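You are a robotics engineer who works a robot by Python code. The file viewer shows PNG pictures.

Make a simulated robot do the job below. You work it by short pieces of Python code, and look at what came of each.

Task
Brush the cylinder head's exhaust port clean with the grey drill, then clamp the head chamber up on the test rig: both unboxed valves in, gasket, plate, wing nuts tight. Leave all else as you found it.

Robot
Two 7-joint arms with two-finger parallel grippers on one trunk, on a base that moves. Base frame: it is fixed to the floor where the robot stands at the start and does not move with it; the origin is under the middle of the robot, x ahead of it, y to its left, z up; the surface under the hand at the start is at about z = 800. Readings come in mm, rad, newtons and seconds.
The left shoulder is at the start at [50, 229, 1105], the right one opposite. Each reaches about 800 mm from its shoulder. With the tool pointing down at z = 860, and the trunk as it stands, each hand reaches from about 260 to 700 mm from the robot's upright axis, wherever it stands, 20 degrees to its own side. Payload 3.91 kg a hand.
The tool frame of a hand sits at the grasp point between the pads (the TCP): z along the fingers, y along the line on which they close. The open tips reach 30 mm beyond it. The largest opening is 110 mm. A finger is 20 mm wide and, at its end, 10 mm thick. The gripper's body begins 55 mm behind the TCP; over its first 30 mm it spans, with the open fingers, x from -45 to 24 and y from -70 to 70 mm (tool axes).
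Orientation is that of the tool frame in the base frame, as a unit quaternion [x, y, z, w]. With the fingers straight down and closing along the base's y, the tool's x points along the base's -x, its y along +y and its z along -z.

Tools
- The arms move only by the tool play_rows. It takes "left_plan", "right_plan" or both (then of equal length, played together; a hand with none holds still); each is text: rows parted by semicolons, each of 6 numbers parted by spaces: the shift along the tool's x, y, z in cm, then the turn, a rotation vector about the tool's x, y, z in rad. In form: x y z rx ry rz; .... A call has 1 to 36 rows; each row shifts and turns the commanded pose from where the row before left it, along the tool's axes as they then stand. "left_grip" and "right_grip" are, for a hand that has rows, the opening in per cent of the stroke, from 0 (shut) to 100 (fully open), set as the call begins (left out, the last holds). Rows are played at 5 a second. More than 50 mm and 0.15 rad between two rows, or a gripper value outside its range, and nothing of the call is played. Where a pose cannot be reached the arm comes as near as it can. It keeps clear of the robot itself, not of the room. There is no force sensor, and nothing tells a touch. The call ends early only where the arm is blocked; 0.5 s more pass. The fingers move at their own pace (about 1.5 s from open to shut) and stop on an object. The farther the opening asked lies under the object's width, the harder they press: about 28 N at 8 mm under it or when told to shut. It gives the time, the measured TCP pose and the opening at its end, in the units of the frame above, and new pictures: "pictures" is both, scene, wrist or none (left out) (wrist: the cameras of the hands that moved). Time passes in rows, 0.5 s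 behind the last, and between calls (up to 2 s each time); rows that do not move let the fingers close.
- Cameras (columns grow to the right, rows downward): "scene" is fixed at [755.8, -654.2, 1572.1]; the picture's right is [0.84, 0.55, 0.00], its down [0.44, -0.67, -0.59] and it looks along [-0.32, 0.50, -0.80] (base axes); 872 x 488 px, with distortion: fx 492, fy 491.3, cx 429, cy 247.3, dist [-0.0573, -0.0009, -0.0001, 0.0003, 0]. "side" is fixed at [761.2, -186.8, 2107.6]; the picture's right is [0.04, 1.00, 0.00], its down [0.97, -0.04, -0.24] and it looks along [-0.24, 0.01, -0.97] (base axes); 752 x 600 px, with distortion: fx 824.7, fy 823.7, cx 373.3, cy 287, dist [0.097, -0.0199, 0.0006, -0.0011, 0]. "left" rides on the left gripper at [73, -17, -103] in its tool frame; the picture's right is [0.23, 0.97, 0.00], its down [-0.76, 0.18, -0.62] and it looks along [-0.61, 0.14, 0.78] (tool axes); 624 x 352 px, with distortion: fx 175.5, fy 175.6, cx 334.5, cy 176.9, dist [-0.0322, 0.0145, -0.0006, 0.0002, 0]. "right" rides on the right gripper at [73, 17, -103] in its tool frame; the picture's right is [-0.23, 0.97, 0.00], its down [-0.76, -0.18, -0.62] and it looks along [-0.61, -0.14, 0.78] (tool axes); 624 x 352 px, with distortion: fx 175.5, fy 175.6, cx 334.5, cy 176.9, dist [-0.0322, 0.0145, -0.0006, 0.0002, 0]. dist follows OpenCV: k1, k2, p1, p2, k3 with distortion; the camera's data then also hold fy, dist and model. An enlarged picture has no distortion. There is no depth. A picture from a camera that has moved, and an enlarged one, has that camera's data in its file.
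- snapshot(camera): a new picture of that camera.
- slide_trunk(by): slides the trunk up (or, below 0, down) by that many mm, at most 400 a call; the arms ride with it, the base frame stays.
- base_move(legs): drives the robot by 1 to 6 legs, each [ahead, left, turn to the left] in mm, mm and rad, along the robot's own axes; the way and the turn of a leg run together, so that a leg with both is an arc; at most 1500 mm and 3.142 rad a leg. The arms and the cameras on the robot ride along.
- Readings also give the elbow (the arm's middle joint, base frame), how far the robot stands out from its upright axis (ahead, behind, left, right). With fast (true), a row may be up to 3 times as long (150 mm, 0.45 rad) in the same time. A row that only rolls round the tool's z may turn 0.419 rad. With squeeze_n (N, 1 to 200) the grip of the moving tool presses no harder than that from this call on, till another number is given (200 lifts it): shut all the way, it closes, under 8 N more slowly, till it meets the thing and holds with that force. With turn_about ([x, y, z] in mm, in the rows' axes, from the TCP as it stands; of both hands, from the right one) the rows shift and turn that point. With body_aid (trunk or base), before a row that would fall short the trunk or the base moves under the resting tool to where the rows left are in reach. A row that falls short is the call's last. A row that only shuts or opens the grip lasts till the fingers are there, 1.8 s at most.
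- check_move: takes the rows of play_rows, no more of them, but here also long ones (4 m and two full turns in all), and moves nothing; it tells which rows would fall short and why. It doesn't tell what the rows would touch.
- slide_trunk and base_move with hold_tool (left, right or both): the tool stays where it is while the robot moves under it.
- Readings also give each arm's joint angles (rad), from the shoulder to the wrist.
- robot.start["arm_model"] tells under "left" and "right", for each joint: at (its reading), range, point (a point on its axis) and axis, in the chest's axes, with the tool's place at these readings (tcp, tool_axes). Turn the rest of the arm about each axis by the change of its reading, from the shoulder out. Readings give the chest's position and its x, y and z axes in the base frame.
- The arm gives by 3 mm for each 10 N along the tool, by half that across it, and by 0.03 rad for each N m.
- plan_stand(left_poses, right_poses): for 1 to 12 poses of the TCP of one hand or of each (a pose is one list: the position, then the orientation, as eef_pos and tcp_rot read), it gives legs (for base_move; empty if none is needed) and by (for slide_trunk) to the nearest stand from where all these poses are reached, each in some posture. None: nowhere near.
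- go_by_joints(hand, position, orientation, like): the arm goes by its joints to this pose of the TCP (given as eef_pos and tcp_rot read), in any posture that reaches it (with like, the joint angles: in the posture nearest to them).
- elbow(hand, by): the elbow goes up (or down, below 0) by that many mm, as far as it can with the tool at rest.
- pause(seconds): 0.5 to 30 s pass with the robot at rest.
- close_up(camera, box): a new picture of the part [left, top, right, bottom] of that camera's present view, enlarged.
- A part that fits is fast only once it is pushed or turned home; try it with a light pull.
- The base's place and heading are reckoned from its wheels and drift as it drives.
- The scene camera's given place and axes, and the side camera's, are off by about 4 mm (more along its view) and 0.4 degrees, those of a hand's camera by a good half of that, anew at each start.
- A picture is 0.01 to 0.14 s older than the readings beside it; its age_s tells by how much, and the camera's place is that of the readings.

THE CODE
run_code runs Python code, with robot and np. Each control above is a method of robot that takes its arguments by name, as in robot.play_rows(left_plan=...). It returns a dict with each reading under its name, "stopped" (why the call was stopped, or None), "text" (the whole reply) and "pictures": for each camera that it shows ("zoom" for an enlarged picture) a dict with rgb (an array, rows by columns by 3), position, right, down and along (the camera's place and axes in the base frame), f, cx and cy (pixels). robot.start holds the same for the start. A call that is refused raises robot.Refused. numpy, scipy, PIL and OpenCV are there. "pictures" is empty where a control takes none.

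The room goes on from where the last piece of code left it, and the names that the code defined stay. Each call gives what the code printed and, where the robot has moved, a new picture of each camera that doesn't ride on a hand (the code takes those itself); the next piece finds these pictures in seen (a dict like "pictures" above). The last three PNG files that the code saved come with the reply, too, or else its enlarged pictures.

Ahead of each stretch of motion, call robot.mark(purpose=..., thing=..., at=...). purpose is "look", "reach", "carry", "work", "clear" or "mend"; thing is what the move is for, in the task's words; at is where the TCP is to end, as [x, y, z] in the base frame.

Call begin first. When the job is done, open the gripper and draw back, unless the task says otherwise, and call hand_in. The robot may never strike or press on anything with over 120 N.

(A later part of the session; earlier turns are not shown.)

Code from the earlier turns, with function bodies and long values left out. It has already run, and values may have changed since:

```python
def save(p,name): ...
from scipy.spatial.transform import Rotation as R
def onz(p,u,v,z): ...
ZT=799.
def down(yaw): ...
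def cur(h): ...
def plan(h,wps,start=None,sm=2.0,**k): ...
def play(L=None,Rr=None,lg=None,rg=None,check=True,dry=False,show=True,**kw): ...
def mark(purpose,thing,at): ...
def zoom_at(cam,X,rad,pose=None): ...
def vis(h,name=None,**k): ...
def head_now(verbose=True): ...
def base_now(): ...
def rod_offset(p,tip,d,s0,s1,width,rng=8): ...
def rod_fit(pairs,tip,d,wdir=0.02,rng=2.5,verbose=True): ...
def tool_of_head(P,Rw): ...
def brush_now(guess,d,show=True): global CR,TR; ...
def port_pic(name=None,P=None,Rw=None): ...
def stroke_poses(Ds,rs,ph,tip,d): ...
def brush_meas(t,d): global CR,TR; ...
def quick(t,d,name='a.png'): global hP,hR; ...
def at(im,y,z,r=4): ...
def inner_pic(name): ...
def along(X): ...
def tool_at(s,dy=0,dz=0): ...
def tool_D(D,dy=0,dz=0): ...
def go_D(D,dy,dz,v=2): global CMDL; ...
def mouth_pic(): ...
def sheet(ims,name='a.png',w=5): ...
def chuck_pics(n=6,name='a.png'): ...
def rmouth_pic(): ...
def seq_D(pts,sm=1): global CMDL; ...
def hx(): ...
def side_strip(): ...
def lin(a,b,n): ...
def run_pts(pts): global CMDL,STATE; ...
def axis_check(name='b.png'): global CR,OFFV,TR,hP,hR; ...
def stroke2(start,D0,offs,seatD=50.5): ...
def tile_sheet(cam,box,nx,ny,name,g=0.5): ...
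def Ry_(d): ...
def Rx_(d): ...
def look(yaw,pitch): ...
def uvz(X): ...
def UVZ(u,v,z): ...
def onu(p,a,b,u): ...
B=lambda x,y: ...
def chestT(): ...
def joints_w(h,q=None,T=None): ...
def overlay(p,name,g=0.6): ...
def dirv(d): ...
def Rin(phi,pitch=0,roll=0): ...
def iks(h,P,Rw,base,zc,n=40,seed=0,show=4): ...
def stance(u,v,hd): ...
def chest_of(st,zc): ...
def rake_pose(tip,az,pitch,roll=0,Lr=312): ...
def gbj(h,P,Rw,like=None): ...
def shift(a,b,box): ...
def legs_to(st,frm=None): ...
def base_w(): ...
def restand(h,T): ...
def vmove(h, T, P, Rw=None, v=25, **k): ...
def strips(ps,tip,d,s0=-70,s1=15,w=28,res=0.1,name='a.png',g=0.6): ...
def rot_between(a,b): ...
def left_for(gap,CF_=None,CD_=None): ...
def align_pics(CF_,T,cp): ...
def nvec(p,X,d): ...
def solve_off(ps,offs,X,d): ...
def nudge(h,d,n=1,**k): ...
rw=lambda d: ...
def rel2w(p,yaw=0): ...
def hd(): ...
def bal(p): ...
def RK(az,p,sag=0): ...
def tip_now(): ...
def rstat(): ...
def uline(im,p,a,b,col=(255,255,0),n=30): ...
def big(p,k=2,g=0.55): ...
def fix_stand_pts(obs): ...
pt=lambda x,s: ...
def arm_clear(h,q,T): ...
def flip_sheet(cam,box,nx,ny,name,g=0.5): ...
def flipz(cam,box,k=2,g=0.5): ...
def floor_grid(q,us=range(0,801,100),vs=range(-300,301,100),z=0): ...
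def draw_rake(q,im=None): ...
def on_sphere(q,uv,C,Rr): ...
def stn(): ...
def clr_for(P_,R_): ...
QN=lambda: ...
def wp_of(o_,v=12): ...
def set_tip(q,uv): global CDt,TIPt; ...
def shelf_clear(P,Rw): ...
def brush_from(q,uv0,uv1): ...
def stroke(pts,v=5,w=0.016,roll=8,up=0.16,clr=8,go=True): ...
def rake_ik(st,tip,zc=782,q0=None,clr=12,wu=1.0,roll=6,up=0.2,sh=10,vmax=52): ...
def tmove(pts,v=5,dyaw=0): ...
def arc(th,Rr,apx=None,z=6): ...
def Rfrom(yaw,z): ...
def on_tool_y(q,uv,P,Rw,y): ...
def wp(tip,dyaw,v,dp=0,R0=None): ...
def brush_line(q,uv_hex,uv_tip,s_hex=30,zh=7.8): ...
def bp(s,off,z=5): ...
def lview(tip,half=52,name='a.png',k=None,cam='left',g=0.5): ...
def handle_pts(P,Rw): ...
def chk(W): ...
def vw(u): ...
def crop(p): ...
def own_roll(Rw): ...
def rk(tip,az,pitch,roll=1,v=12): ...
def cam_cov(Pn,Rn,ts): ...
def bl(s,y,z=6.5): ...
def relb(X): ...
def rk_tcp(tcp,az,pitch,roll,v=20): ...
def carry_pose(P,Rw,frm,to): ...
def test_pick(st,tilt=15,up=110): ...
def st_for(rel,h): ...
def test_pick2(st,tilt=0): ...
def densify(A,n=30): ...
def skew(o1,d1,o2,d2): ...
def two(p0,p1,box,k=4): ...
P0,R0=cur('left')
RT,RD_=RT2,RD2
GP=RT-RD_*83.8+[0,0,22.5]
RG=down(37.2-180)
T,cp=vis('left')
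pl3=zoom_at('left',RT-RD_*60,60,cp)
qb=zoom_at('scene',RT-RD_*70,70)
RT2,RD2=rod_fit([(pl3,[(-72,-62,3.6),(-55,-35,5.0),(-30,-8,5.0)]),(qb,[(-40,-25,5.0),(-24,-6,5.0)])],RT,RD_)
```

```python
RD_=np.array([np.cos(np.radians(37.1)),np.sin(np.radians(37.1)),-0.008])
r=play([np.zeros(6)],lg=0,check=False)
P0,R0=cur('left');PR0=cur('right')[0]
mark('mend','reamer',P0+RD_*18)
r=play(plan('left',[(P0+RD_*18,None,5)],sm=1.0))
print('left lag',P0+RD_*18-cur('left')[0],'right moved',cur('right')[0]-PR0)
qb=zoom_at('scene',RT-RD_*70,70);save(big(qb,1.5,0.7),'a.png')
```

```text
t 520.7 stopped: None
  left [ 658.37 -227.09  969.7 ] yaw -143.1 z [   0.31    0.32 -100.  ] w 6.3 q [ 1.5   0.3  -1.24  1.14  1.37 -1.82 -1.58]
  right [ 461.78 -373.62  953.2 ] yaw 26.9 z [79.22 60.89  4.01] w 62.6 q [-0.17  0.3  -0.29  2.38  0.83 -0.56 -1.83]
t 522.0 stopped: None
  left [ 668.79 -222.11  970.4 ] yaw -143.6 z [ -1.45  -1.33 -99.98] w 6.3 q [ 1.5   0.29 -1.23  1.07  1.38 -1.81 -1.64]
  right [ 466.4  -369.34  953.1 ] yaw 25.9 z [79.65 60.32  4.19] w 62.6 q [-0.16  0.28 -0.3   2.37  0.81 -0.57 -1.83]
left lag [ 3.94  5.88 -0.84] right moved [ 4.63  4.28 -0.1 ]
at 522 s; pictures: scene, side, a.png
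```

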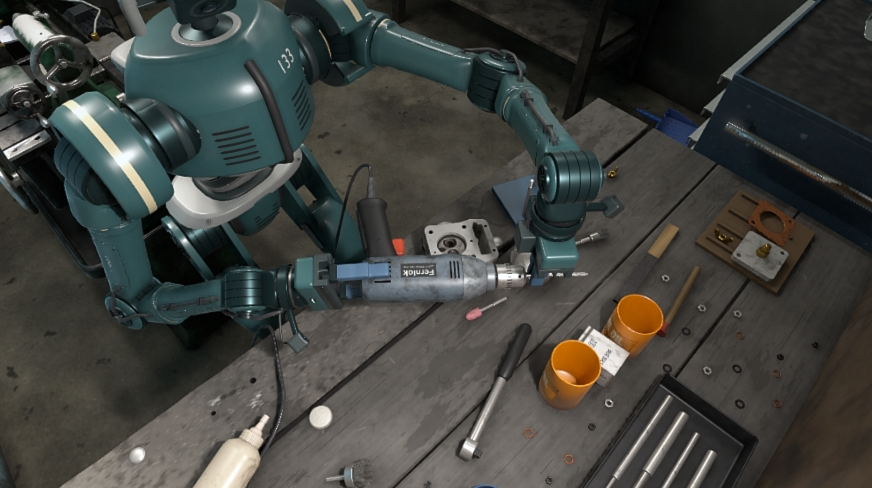

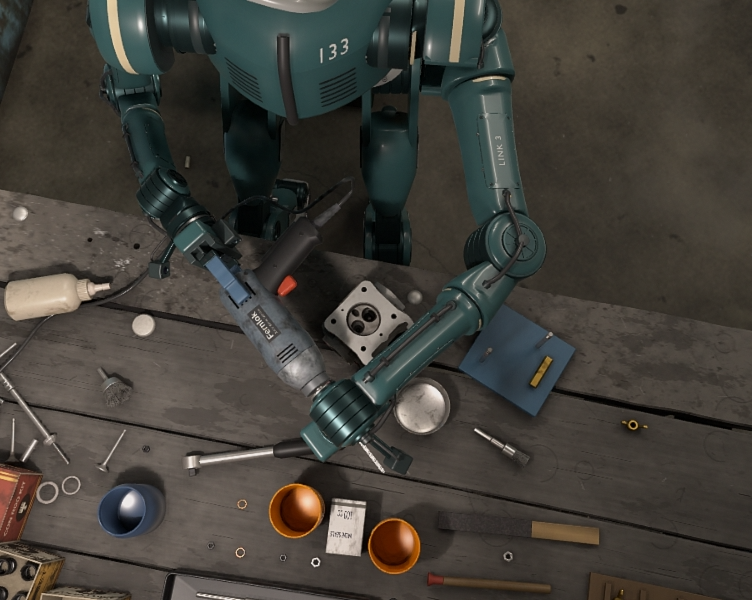

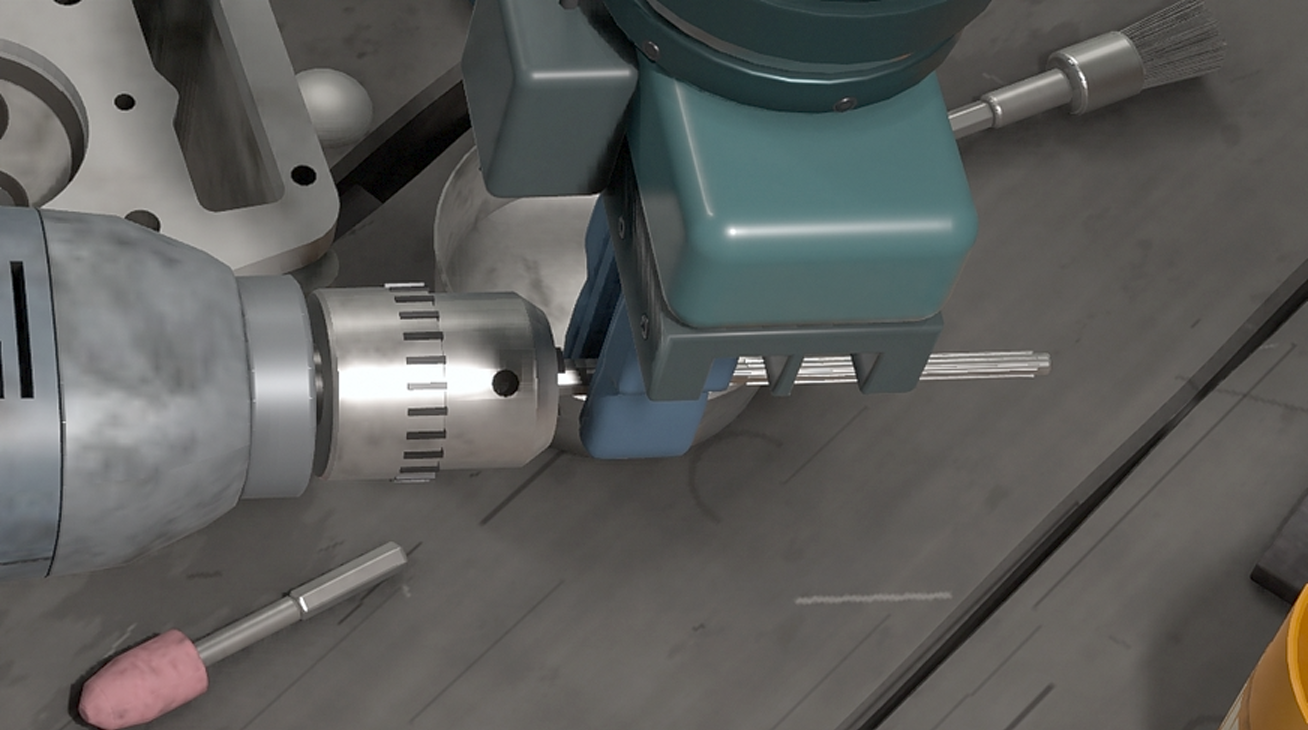

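```python
T,cp=vis('left')
pl3=zoom_at('left',RT-RD_*50,60,cp);qb2=zoom_at('scene',RT-RD_*60,70)
strips([pl3,qb2],RT,RD_,-125,20,22,0.12,'b.png')
print(T[0],(T[0]-RT)@RD_)
```

```text
left inliers 33 of 37 med 0.14 dpos [ 1.72  2.78 -0.21] drot mrad [-1.73  3.32  0.22]
 tool by vision [ 668.61 -220.9   969.74] reading [ 668.79 -222.11  970.4 ] z [ -1.82  -1.48 -99.97]
[ 668.61 -220.9   969.74] -73.60067713368738
at 522 s; pictures: b.png
```

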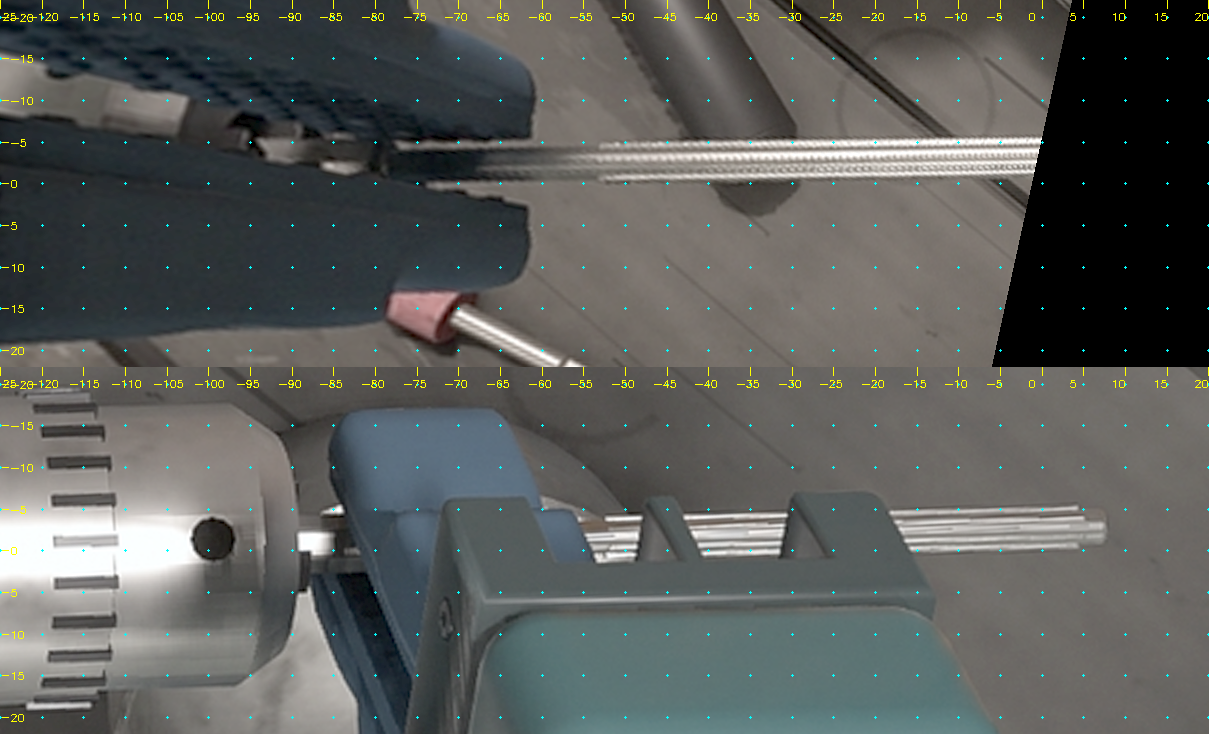

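```python
def pullrep():
    T,cp=vis('left')
    pl3=zoom_at('left',RT-RD_*45,60,cp);qb2=zoom_at('scene',RT-RD_*50,75)
    strips([pl3,qb2],RT,RD_,-125,35,22,0.13,'b.png')
    print('left s',(T[0]-RT)@RD_,'right moved',cur('right')[0]-PR0,(cur('right')[0]-PR0)@RD_)
rows=[np.r_[0.2,0,0,0,0,a] for a in(0.02,-0.04,0.04,-0.04,0.04,-0.04,0.02)]
mark('mend','reamer',cur('left')[0]+RD_*14)
r=play(rows,lg=0,check=False,squeeze_n=200)
pullrep()
```

```text
t 523.7 stopped: None
  left [ 677.34 -213.86  968.9 ] yaw -143.6 z [ -1.7   -1.21 -99.98] w 3.4 q [ 1.51  0.28 -1.23  1.01  1.37 -1.81 -1.68]
  right [ 466.9  -369.03  953.  ] yaw 25.9 z [79.65 60.32  4.19] w 62.6 q [-0.16  0.28 -0.3   2.37  0.81 -0.57 -1.83]
left inliers 29 of 32 med 0.11 dpos [1.86 2.2  0.88] drot mrad [-0.92  3.97 -0.46]
 tool by vision [ 678.94 -213.5   969.84] reading [ 677.34 -213.86  968.9 ] z [ -2.06  -1.62 -99.97]
left s -60.89614592789894 right moved [ 5.12  4.59 -0.2 ] 6.85460709281063
at 524 s; pictures: scene, side, b.png
```

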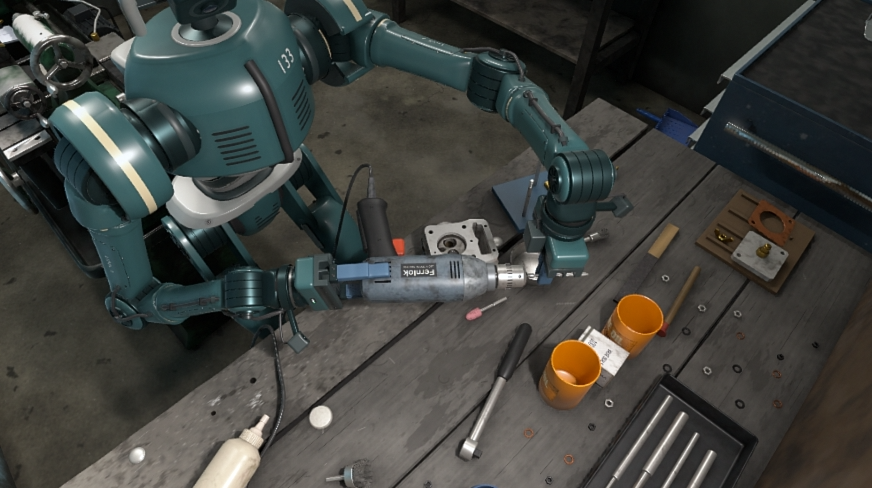

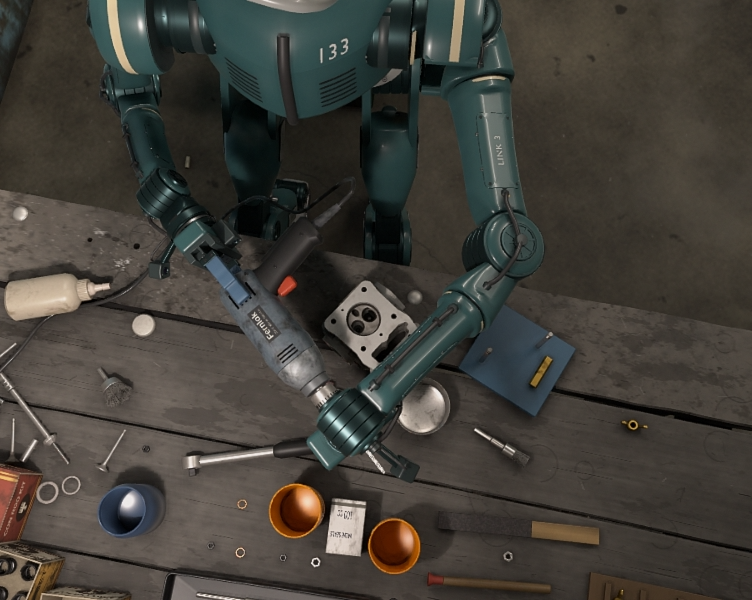

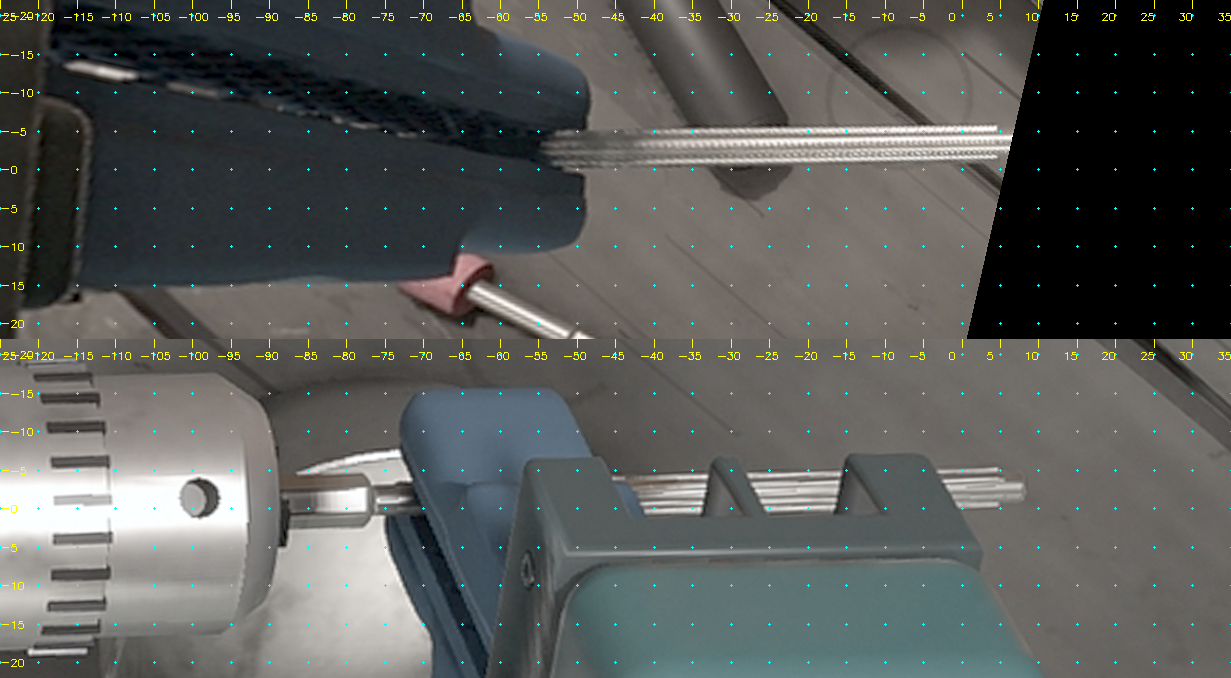

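```python
rows=[np.r_[0.175,0,0,0,0,0]]*4
r=play(rows,check=False)
pullrep()
```

```text
t 525.0 stopped: None
  left [ 689.75 -202.44  969.2 ] yaw -142.6 z [   0.19    0.07 -100.  ] w 3.4 q [ 1.52  0.29 -1.24  0.98  1.34 -1.8  -1.71]
  right [ 461.07 -372.93  954.2 ] yaw 26.6 z [79.27 60.83  4.13] w 62.7 q [-0.17  0.31 -0.29  2.38  0.83 -0.56 -1.83]
left inliers 26 of 35 med 0.14 dpos [2.65 2.86 0.38] drot mrad [-1.    3.49  0.07]
 tool by vision [ 690.34 -201.24  969.65] reading [ 689.75 -202.44  969.2 ] z [  -0.08   -0.05 -100.  ]
left s -44.410028412861145 right moved [-0.71  0.69  1.  ] -0.1610252944736659
at 525 s; pictures: scene, side, b.png
```

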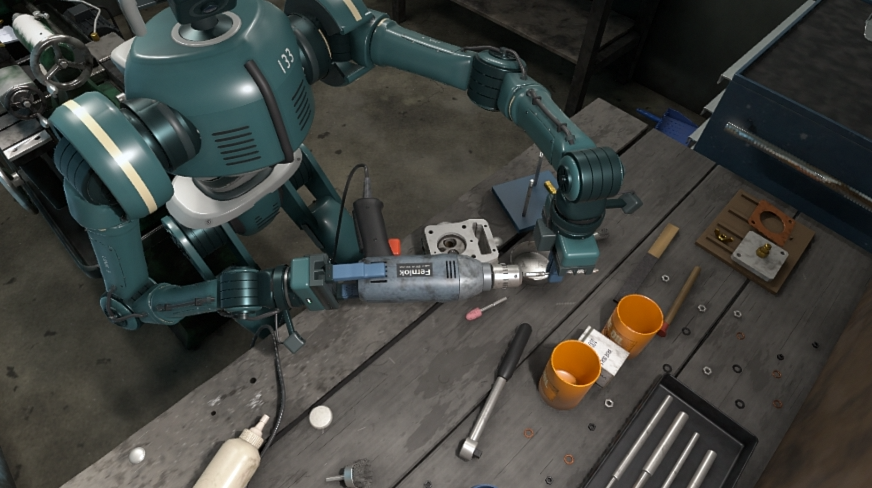

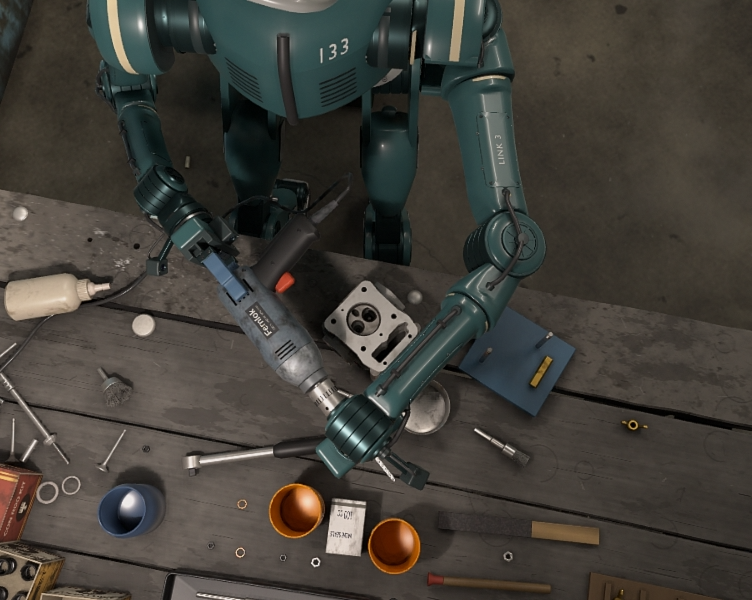

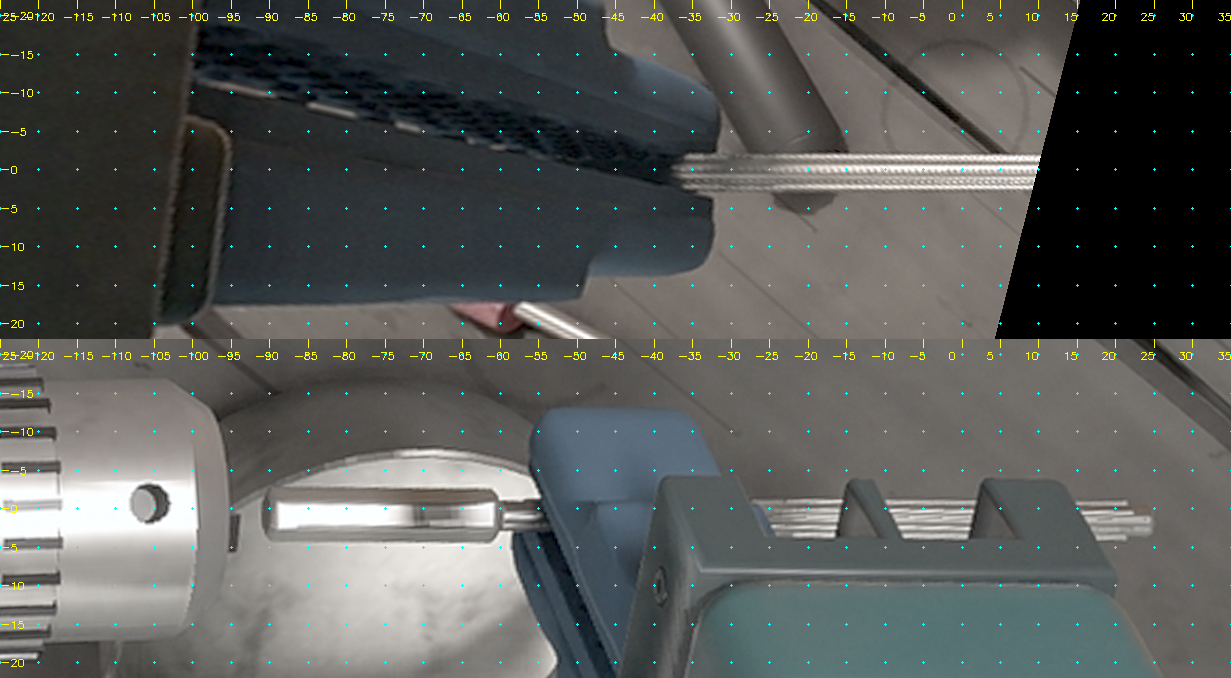

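```python
pa=zoom_at('side',[692,10,ZT+6],58);pb=zoom_at('scene',[692,10,ZT+6],58)
P0,R0=cur('left')
GRh=np.array([736.9,-83.2,ZT+31.5])
L=plan('left',[(P0+RD_*25+[0,0,2],down(-135),25),([715,-110,965],down(-60),45),([730,-85,920],down(30),45),(GRh+[0,0,40],down(57.7),30),(GRh+[0,0,8],None,16),(GRh,None,5)],w=0.145)
print(len(L))
mark('mend','reamer',GRh)
r=play(L)
T,cp=vis('left')
save(big(pa,1.5,0.7),'a.png');save(big(pb,1.5,0.7),'b.png')
pl=zoom_at('left',T[0]+T[1]@[20,0,25],60,cp);save(big(pl,2,0.7),'c.png')
```

```text
30
t 531.6 stopped: None
  left [736.83 -85.41 831.6 ] yaw 57.0 z [  -0.62   -0.12 -100.  ] w 3.4 q [ 1.28  0.36 -1.12  0.69  1.14 -1.58  1.39]
  right [ 461.36 -372.73  954.4 ] yaw 26.9 z [79.22 60.89  4.01] w 62.7 q [-0.17  0.3  -0.29  2.38  0.83 -0.56 -1.83]
left inliers 6 of 6 med 0.13 dpos [ 1.11  0.66 -0.58] drot mrad [ 8.01 -0.19 -0.26]
 tool by vision [736.25 -85.77 830.75] reading [736.83 -85.41 831.6 ] z [  -0.61    0.72 -100.  ]
at 532 s; pictures: scene, side, a.png, b.png, c.png
```

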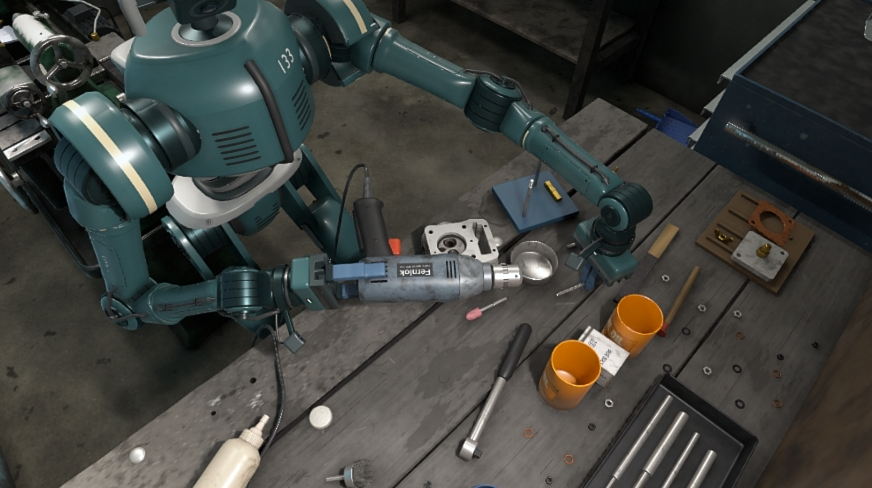

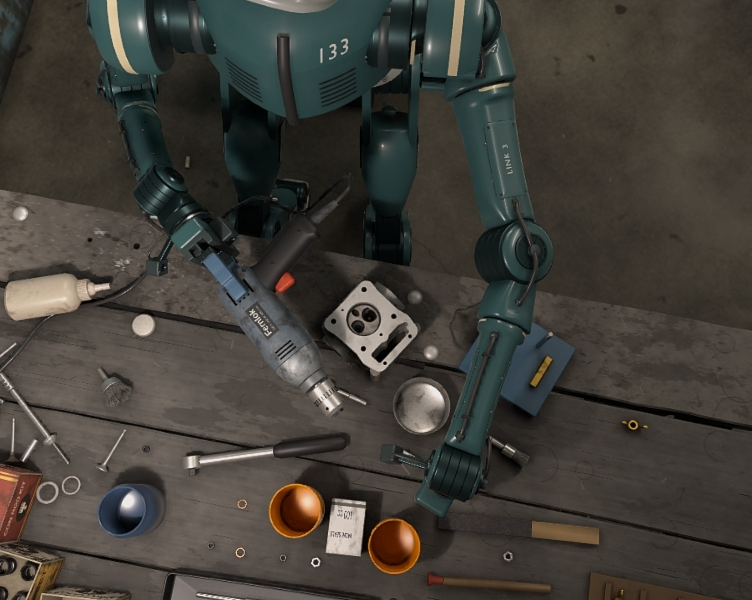

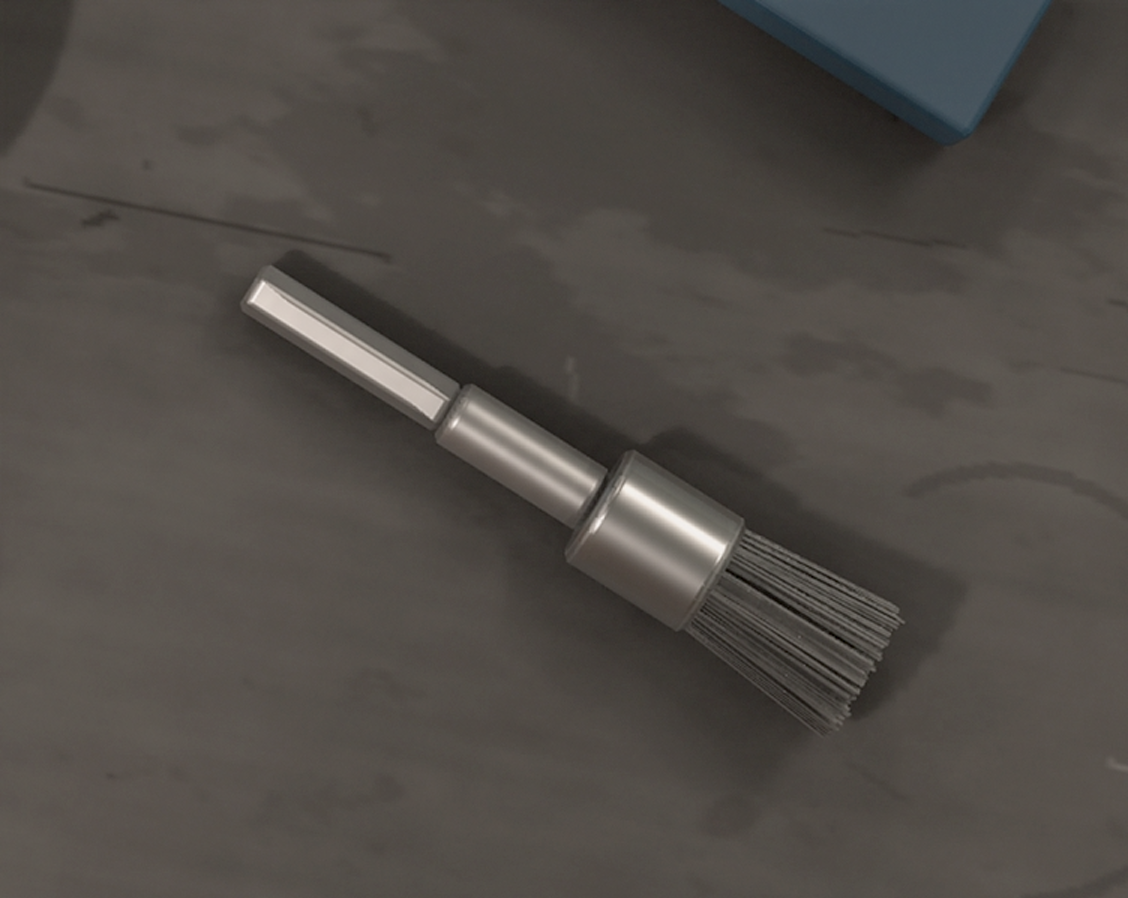

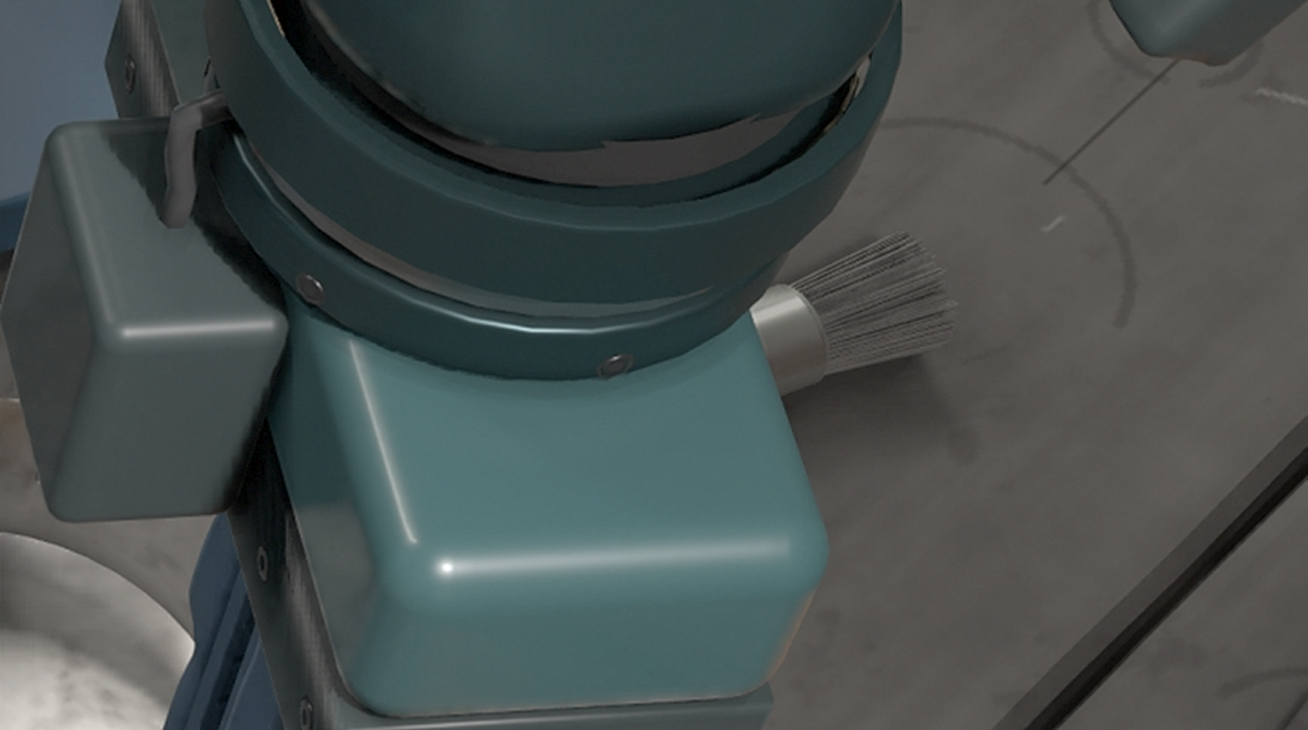

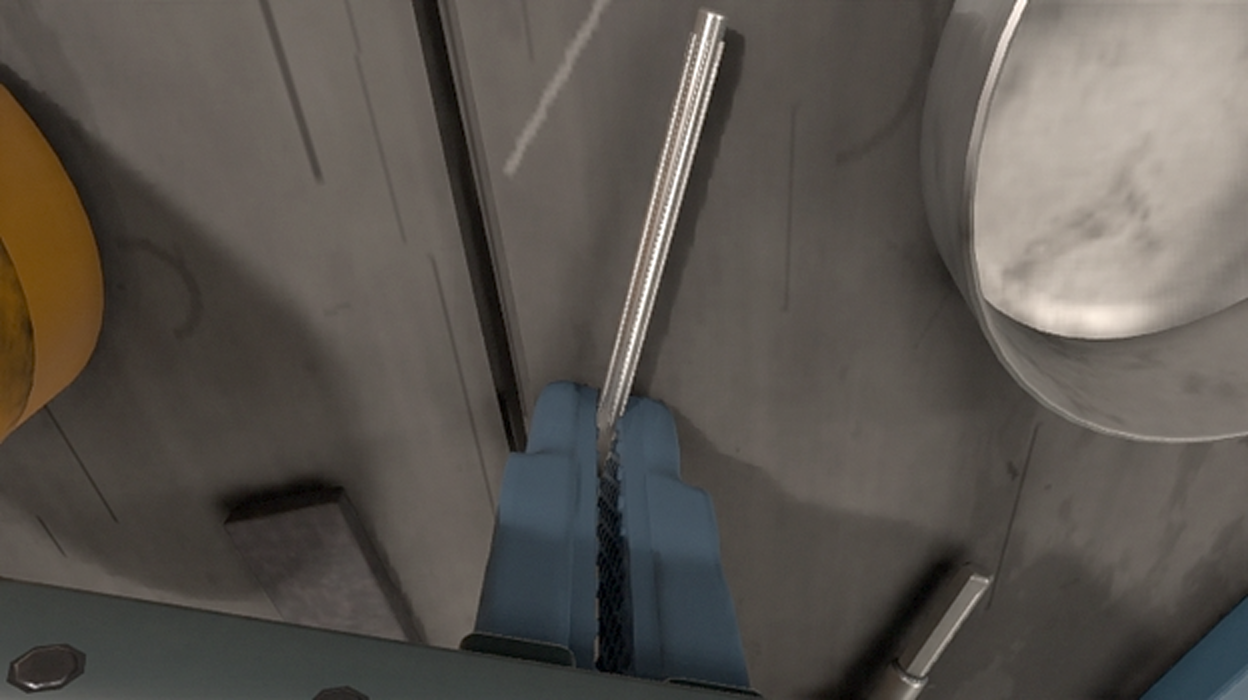

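```python
pa2=big(pa,1.5,0.7)
B0=onz(pa2,252,288,ZT+3.7);B1=onz(pa2,598,505,ZT+8.5);B2=onz(pa2,716,575,ZT+10.2)
bd=(B2-B0)/np.linalg.norm(B2-B0);yb=np.degrees(np.arctan2(bd[1],bd[0]));print(B0,B1,B2,np.linalg.norm(B1-B0),np.linalg.norm(B2-B0),yb,np.degrees(np.arcsin(bd[2])))
RGb=look(yb,5.3);print(RGb[:,0],bd)
GPb=B0+bd*40.5-RGb[:,2]*23.5;print(GPb)
P0,R0=cur('left')
L=plan('left',[(P0+[0,0,35],None,15),(GPb+[8,-30,45],RGb,35),(GPb-RGb[:,2]*24,RGb,25)],delay=2)
mark('mend','brush',GPb)
r=play(L,lg=18)
T,cp=vis('left')
pl=zoom_at('left',B0+bd*35,50,cp);pb=zoom_at('scene',B0+bd*35,60)
strips([pl,pb],B0,bd,-10,100,25,0.12,'a.png')
```

```text
[669.73 -29.18 802.69] [699.66  13.24 807.49] [709.24  27.55 809.19] 52.128977783198394 69.43453750672057 55.147558049742926 5.371515218700962
[-0.57 -0.82 -0.09] [0.57 0.82 0.09]
[691.53   2.13 829.88]
t 534.5 stopped: None
  left [688.33   0.86 851.7 ] yaw 55.7 z [  5.41   7.23 -99.59] w 18.0 q [ 1.19  0.72 -1.1   1.21  1.14 -1.65  1.49]
  right [ 461.36 -372.73  954.3 ] yaw 26.9 z [79.22 60.89  4.01] w 62.7 q [-0.17  0.3  -0.29  2.38  0.83 -0.56 -1.83]
left inliers 47 of 50 med 0.14 dpos [-0.48  0.05  1.3 ] drot mrad [-1.11 -0.74 -0.86]
 tool by vision [688.15  -0.17 853.09] reading [688.33   0.86 851.7 ] z [  5.48   7.26 -99.59]
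at 534 s; pictures: scene, side, a.png
```

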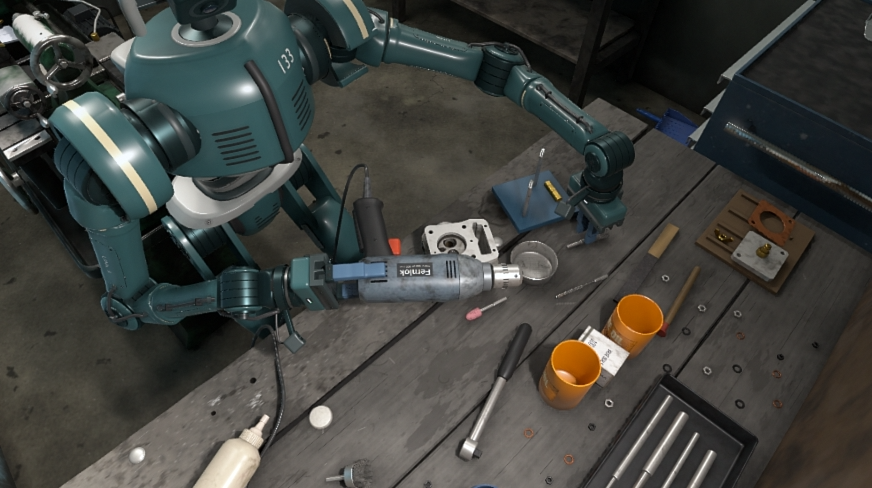

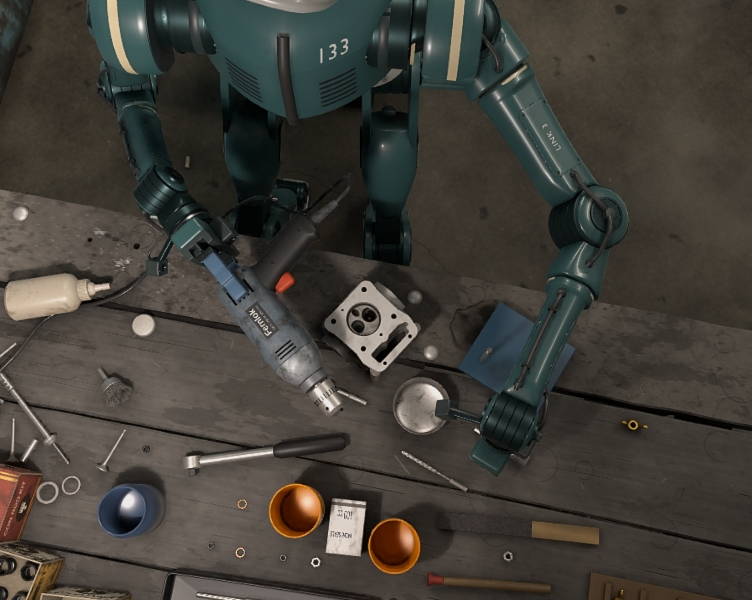

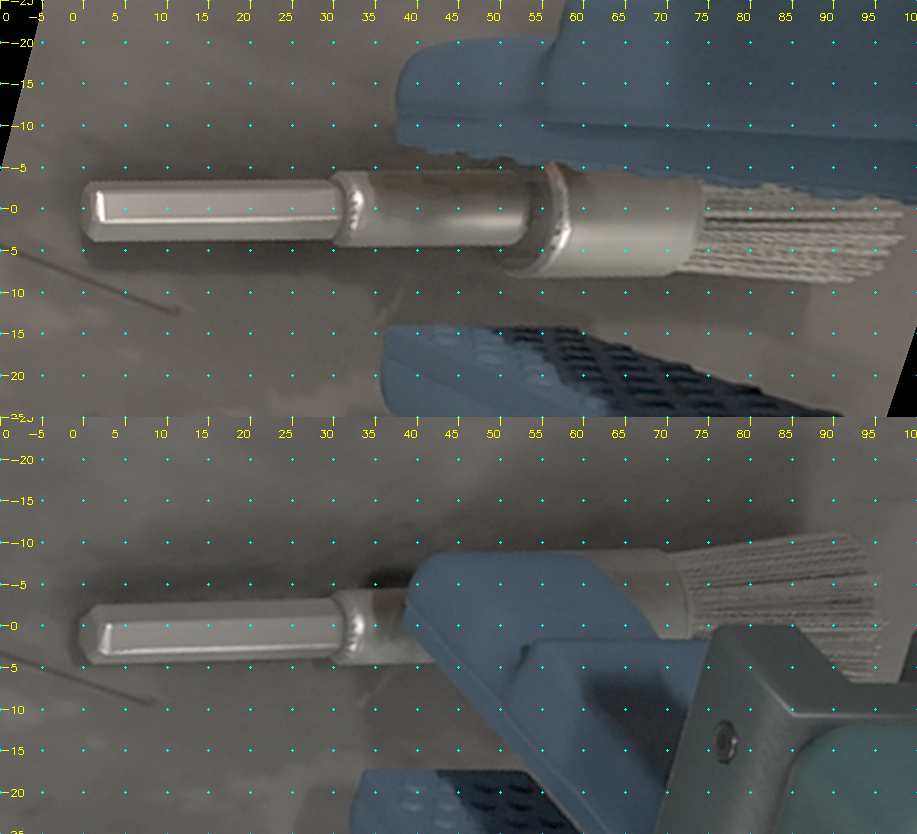

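```python
GPb=B0+bd*40-RGb[:,2]*24.2
mark('mend','brush',GPb)
r=play(vmove('left',T,GPb,RGb,v=10,sm=1.0),show=False)
r=play([np.zeros(6)],lg=0,check=False)
T,cp=vis('left')
CF=RT-RD_*99.3
qa=zoom_at('side',CF-RD_*15,45);qb=zoom_at('scene',CF-RD_*15,45)
strips([qa,qb],CF,RD_,-60,20,28,0.1,'a.png')
pl=zoom_at('left',B0+bd*20,35,cp);pb=zoom_at('scene',B0+bd*25,45)
strips([pl,pb],B0,bd,-10,60,15,0.07,'b.png')
```

```text
t 537.1 stopped: None
  left [692.9    2.64 831.3 ] yaw 55.1 z [  5.42   8.1  -99.52] w 8.0 q [ 1.17  0.7  -1.11  1.16  1.12 -1.6   1.46]
  right [ 461.26 -372.83  954.5 ] yaw 26.9 z [79.22 60.89  4.01] w 62.7 q [-0.17  0.3  -0.29  2.38  0.83 -0.56 -1.83]
left inliers 28 of 36 med 0.13 dpos [-1.01  0.41  0.98] drot mrad [-2.02  0.09 -0.08]
 tool by vision [692.59   2.34 831.26] reading [692.9    2.64 831.3 ] z [  5.44   8.02 -99.53]
at 537 s; pictures: scene, side, a.png, b.png
```

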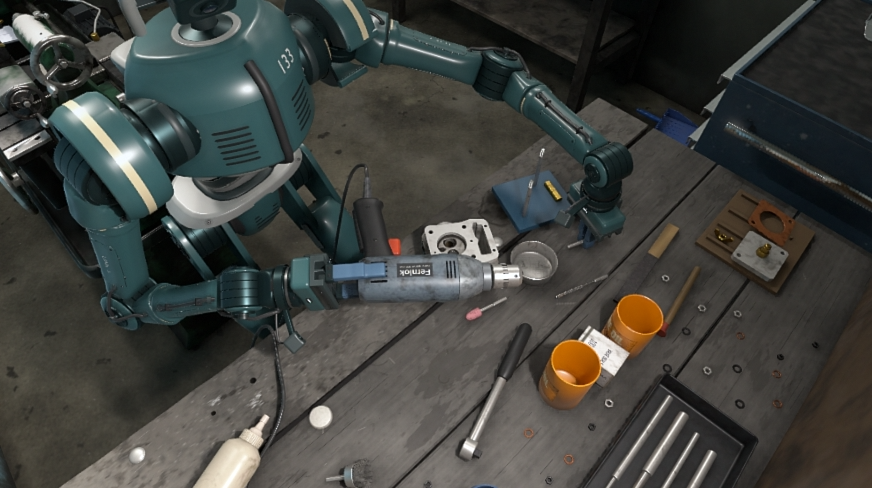

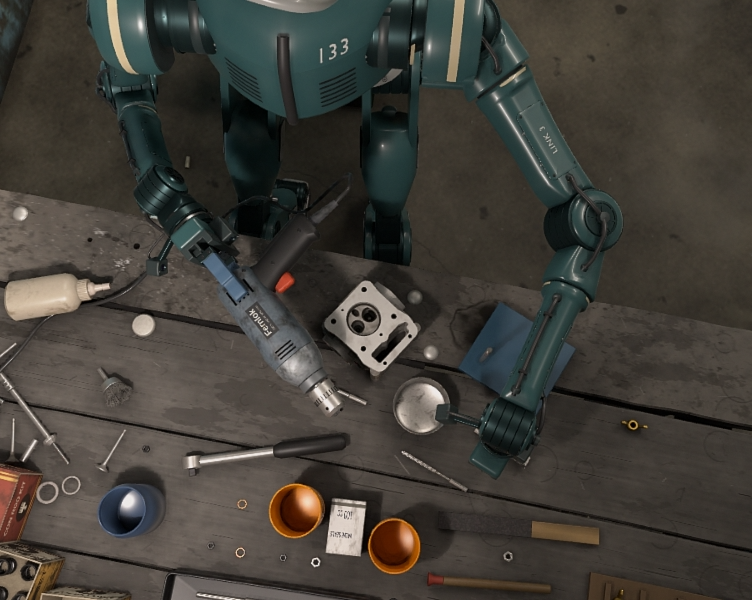

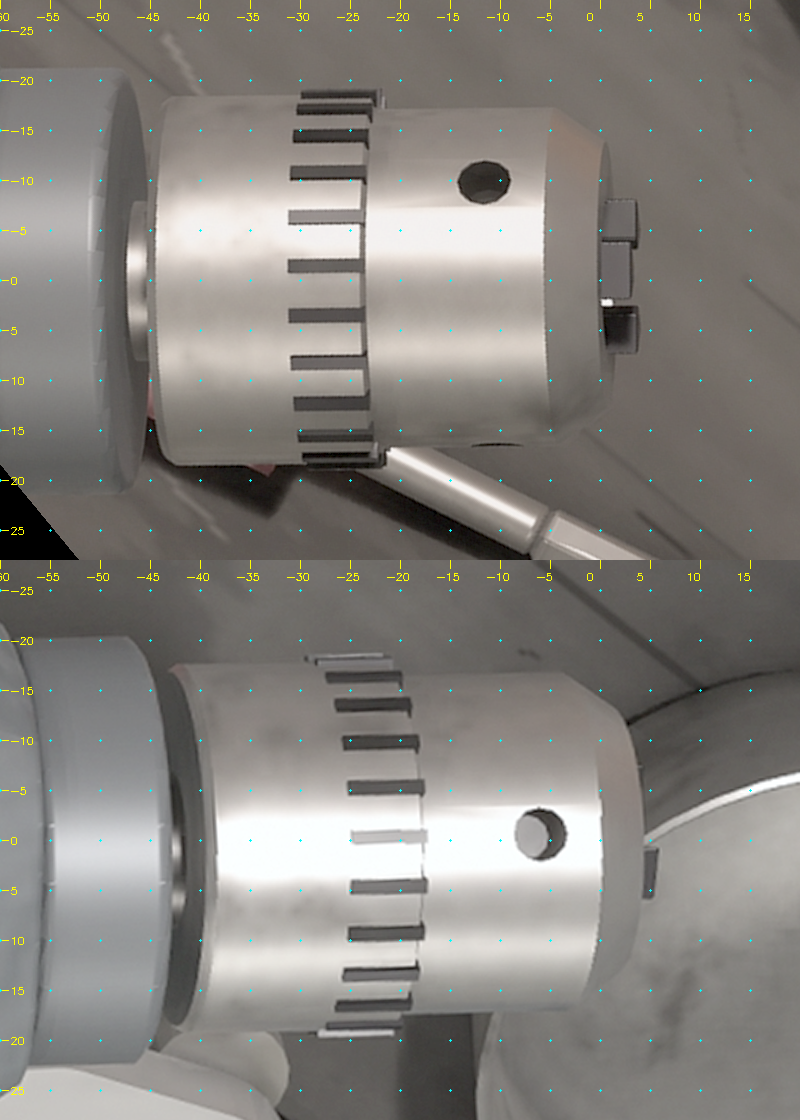

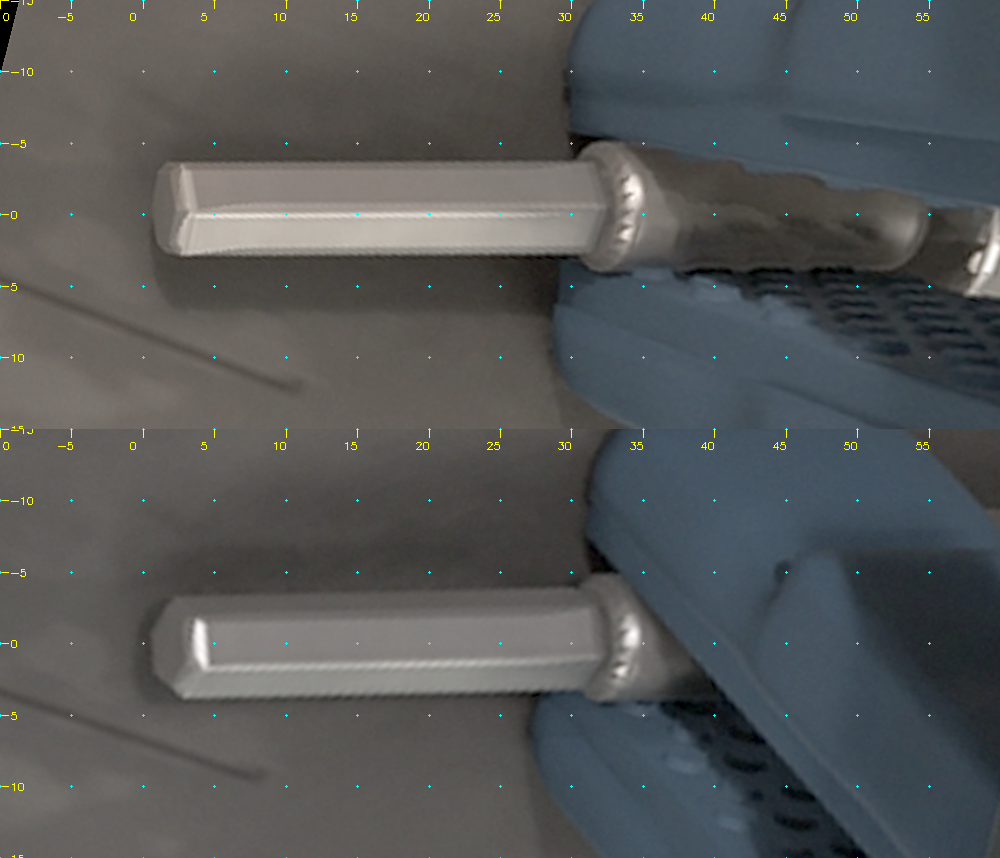

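```python
def ang_about(p,X,d,off,rad):
    n=nvec(p,X,d);c=p['position']-X;c-=d*(c@d);c/=np.linalg.norm(c);a=np.arcsin(off/rad);v=c*np.cos(a)+n*np.sin(a)
    lft=np.cross([0,0,1.],d);lft/=np.linalg.norm(lft);up=np.cross(d,lft);return np.degrees(np.arctan2(v@lft,v@up))
print('jaw',ang_about(qa,CF,RD_,-1.2,6.5),'key',ang_about(qa,CF,RD_,-9.8,16.8),ang_about(qb,CF,RD_,-1.0,16.8))
print('brush corner',ang_about(pl,B0,bd,0.3,3.67),ang_about(pb,B0,bd,1.45,3.67))
BT,BD=rod_fit([(pl,[(4,14,6.6),(16,28,6.6)]),(pb,[(4,14,7.1),(16,26,7.1)])],B0,bd,wdir=0.03)
BT=BT+BD*1.0
BRt=(T[1].T@(BT-T[0]),T[1].T@BD);print(BRt)
CF2,CD2=rod_fit([(qa,[(-42,-33,36.8),(-20,-7,33.7)]),(qb,[(-40,-30,36.8),(-19,-8,33.7)])],CF,RD_,wdir=0.005);print(CF2,CD2,CF2-CF)
```

```text
jaw -12.056293430862201 key -37.10241124281042 -36.17138388178621
brush corner -2.7899972511837685 -4.667514528718613
  seg 9.0 off -0.50 w 6.40 [-0.82  0.56  0.13]
  seg 22.0 off -0.52 w 6.35 [-0.82  0.56  0.13]
  seg 9.0 off 0.03 w 6.95 [-0.75  0.47  0.47]
  seg 21.0 off -0.25 w 7.00 [-0.75  0.47  0.47]
  resid [ 0.04 -0.04 -0.05  0.05  0.02 -0.07]
(array([40.51,  0.11, 23.42]), array([-1.  , -0.  ,  0.02]))
  seg -37.5 off -0.25 w 36.30 [-0.6   0.8   0.02]
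  seg -13.5 off -0.50 w 33.40 [-0.6   0.8   0.02]
  seg -35.0 off 0.73 w 36.65 [-0.5   0.67  0.54]
  seg -13.5 off 0.23 w 33.75 [-0.5   0.67  0.54]
  resid [-0.02  0.02 -0.15  0.15  0.16 -0.09]
[ 647.11 -235.39  947.19] [ 0.8   0.6  -0.01] [ 0.38 -0.49  1.43]
at 537 s; pictures: none, as the robot has not moved
```

```python
def tool_for_rod(tip,d,inT,Rn):
    a=Rn@inT[1];ax=np.cross(a,d);Rt=R.from_rotvec(ax/np.linalg.norm(ax)*np.arcsin(np.linalg.norm(ax))).as_matrix()@Rn
    return tip-Rt@inT[0],Rt
CF,CDn=CF2,CD2
Rn=R.from_rotvec(-CDn*np.radians(-4)).as_matrix()@down(37.1)
print('up of hand',-Rn[:,2])
Pi,Ri=tool_for_rod(CF+CDn*12,CDn,BRt,Rn);print(Pi,Ri[:,2])
P0,R0=cur('left')
L=plan('left',[(P0+[0,0,60],None,30),([720,-80,945],down(45),45),(Pi+CDn*45,Ri,35),(Pi,Ri,18)])
mark('mend','brush',Pi)
r=play(L)
T,cp=vis('left')
def ins_pics():
    global pl,qb,qa
    pl=zoom_at('left',CF+CDn*12,34,cp);qb=zoom_at('scene',CF+CDn*5,50)
    strips([pl,qb],CF,CDn,-45,55,22,0.09,'a.png')
ins_pics()
```

```text
up of hand [ 0.04 -0.06  1.  ]
[ 690.01 -205.55  970.87] [-0.03  0.06 -1.  ]
t 540.2 stopped: None
  left [ 688.31 -205.87  969.8 ] yaw 36.7 z [ -3.52   5.98 -99.76] w 8.0 q [ 1.48  0.21 -1.13  0.9   1.21 -1.9   1.38]
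  right [ 461.36 -372.73  954.4 ] yaw 26.9 z [79.22 60.89  4.01] w 62.7 q [-0.17  0.3  -0.29  2.38  0.83 -0.56 -1.83]
left inliers 79 of 88 med 0.09 dpos [-0.88  1.22  0.19] drot mrad [ 0.2  -1.58 -1.81]
 tool by vision [ 687.92 -205.18  970.24] reading [ 688.31 -205.87  969.8 ] z [ -3.2    6.05 -99.77]
at 540 s; pictures: scene, side, a.png
```

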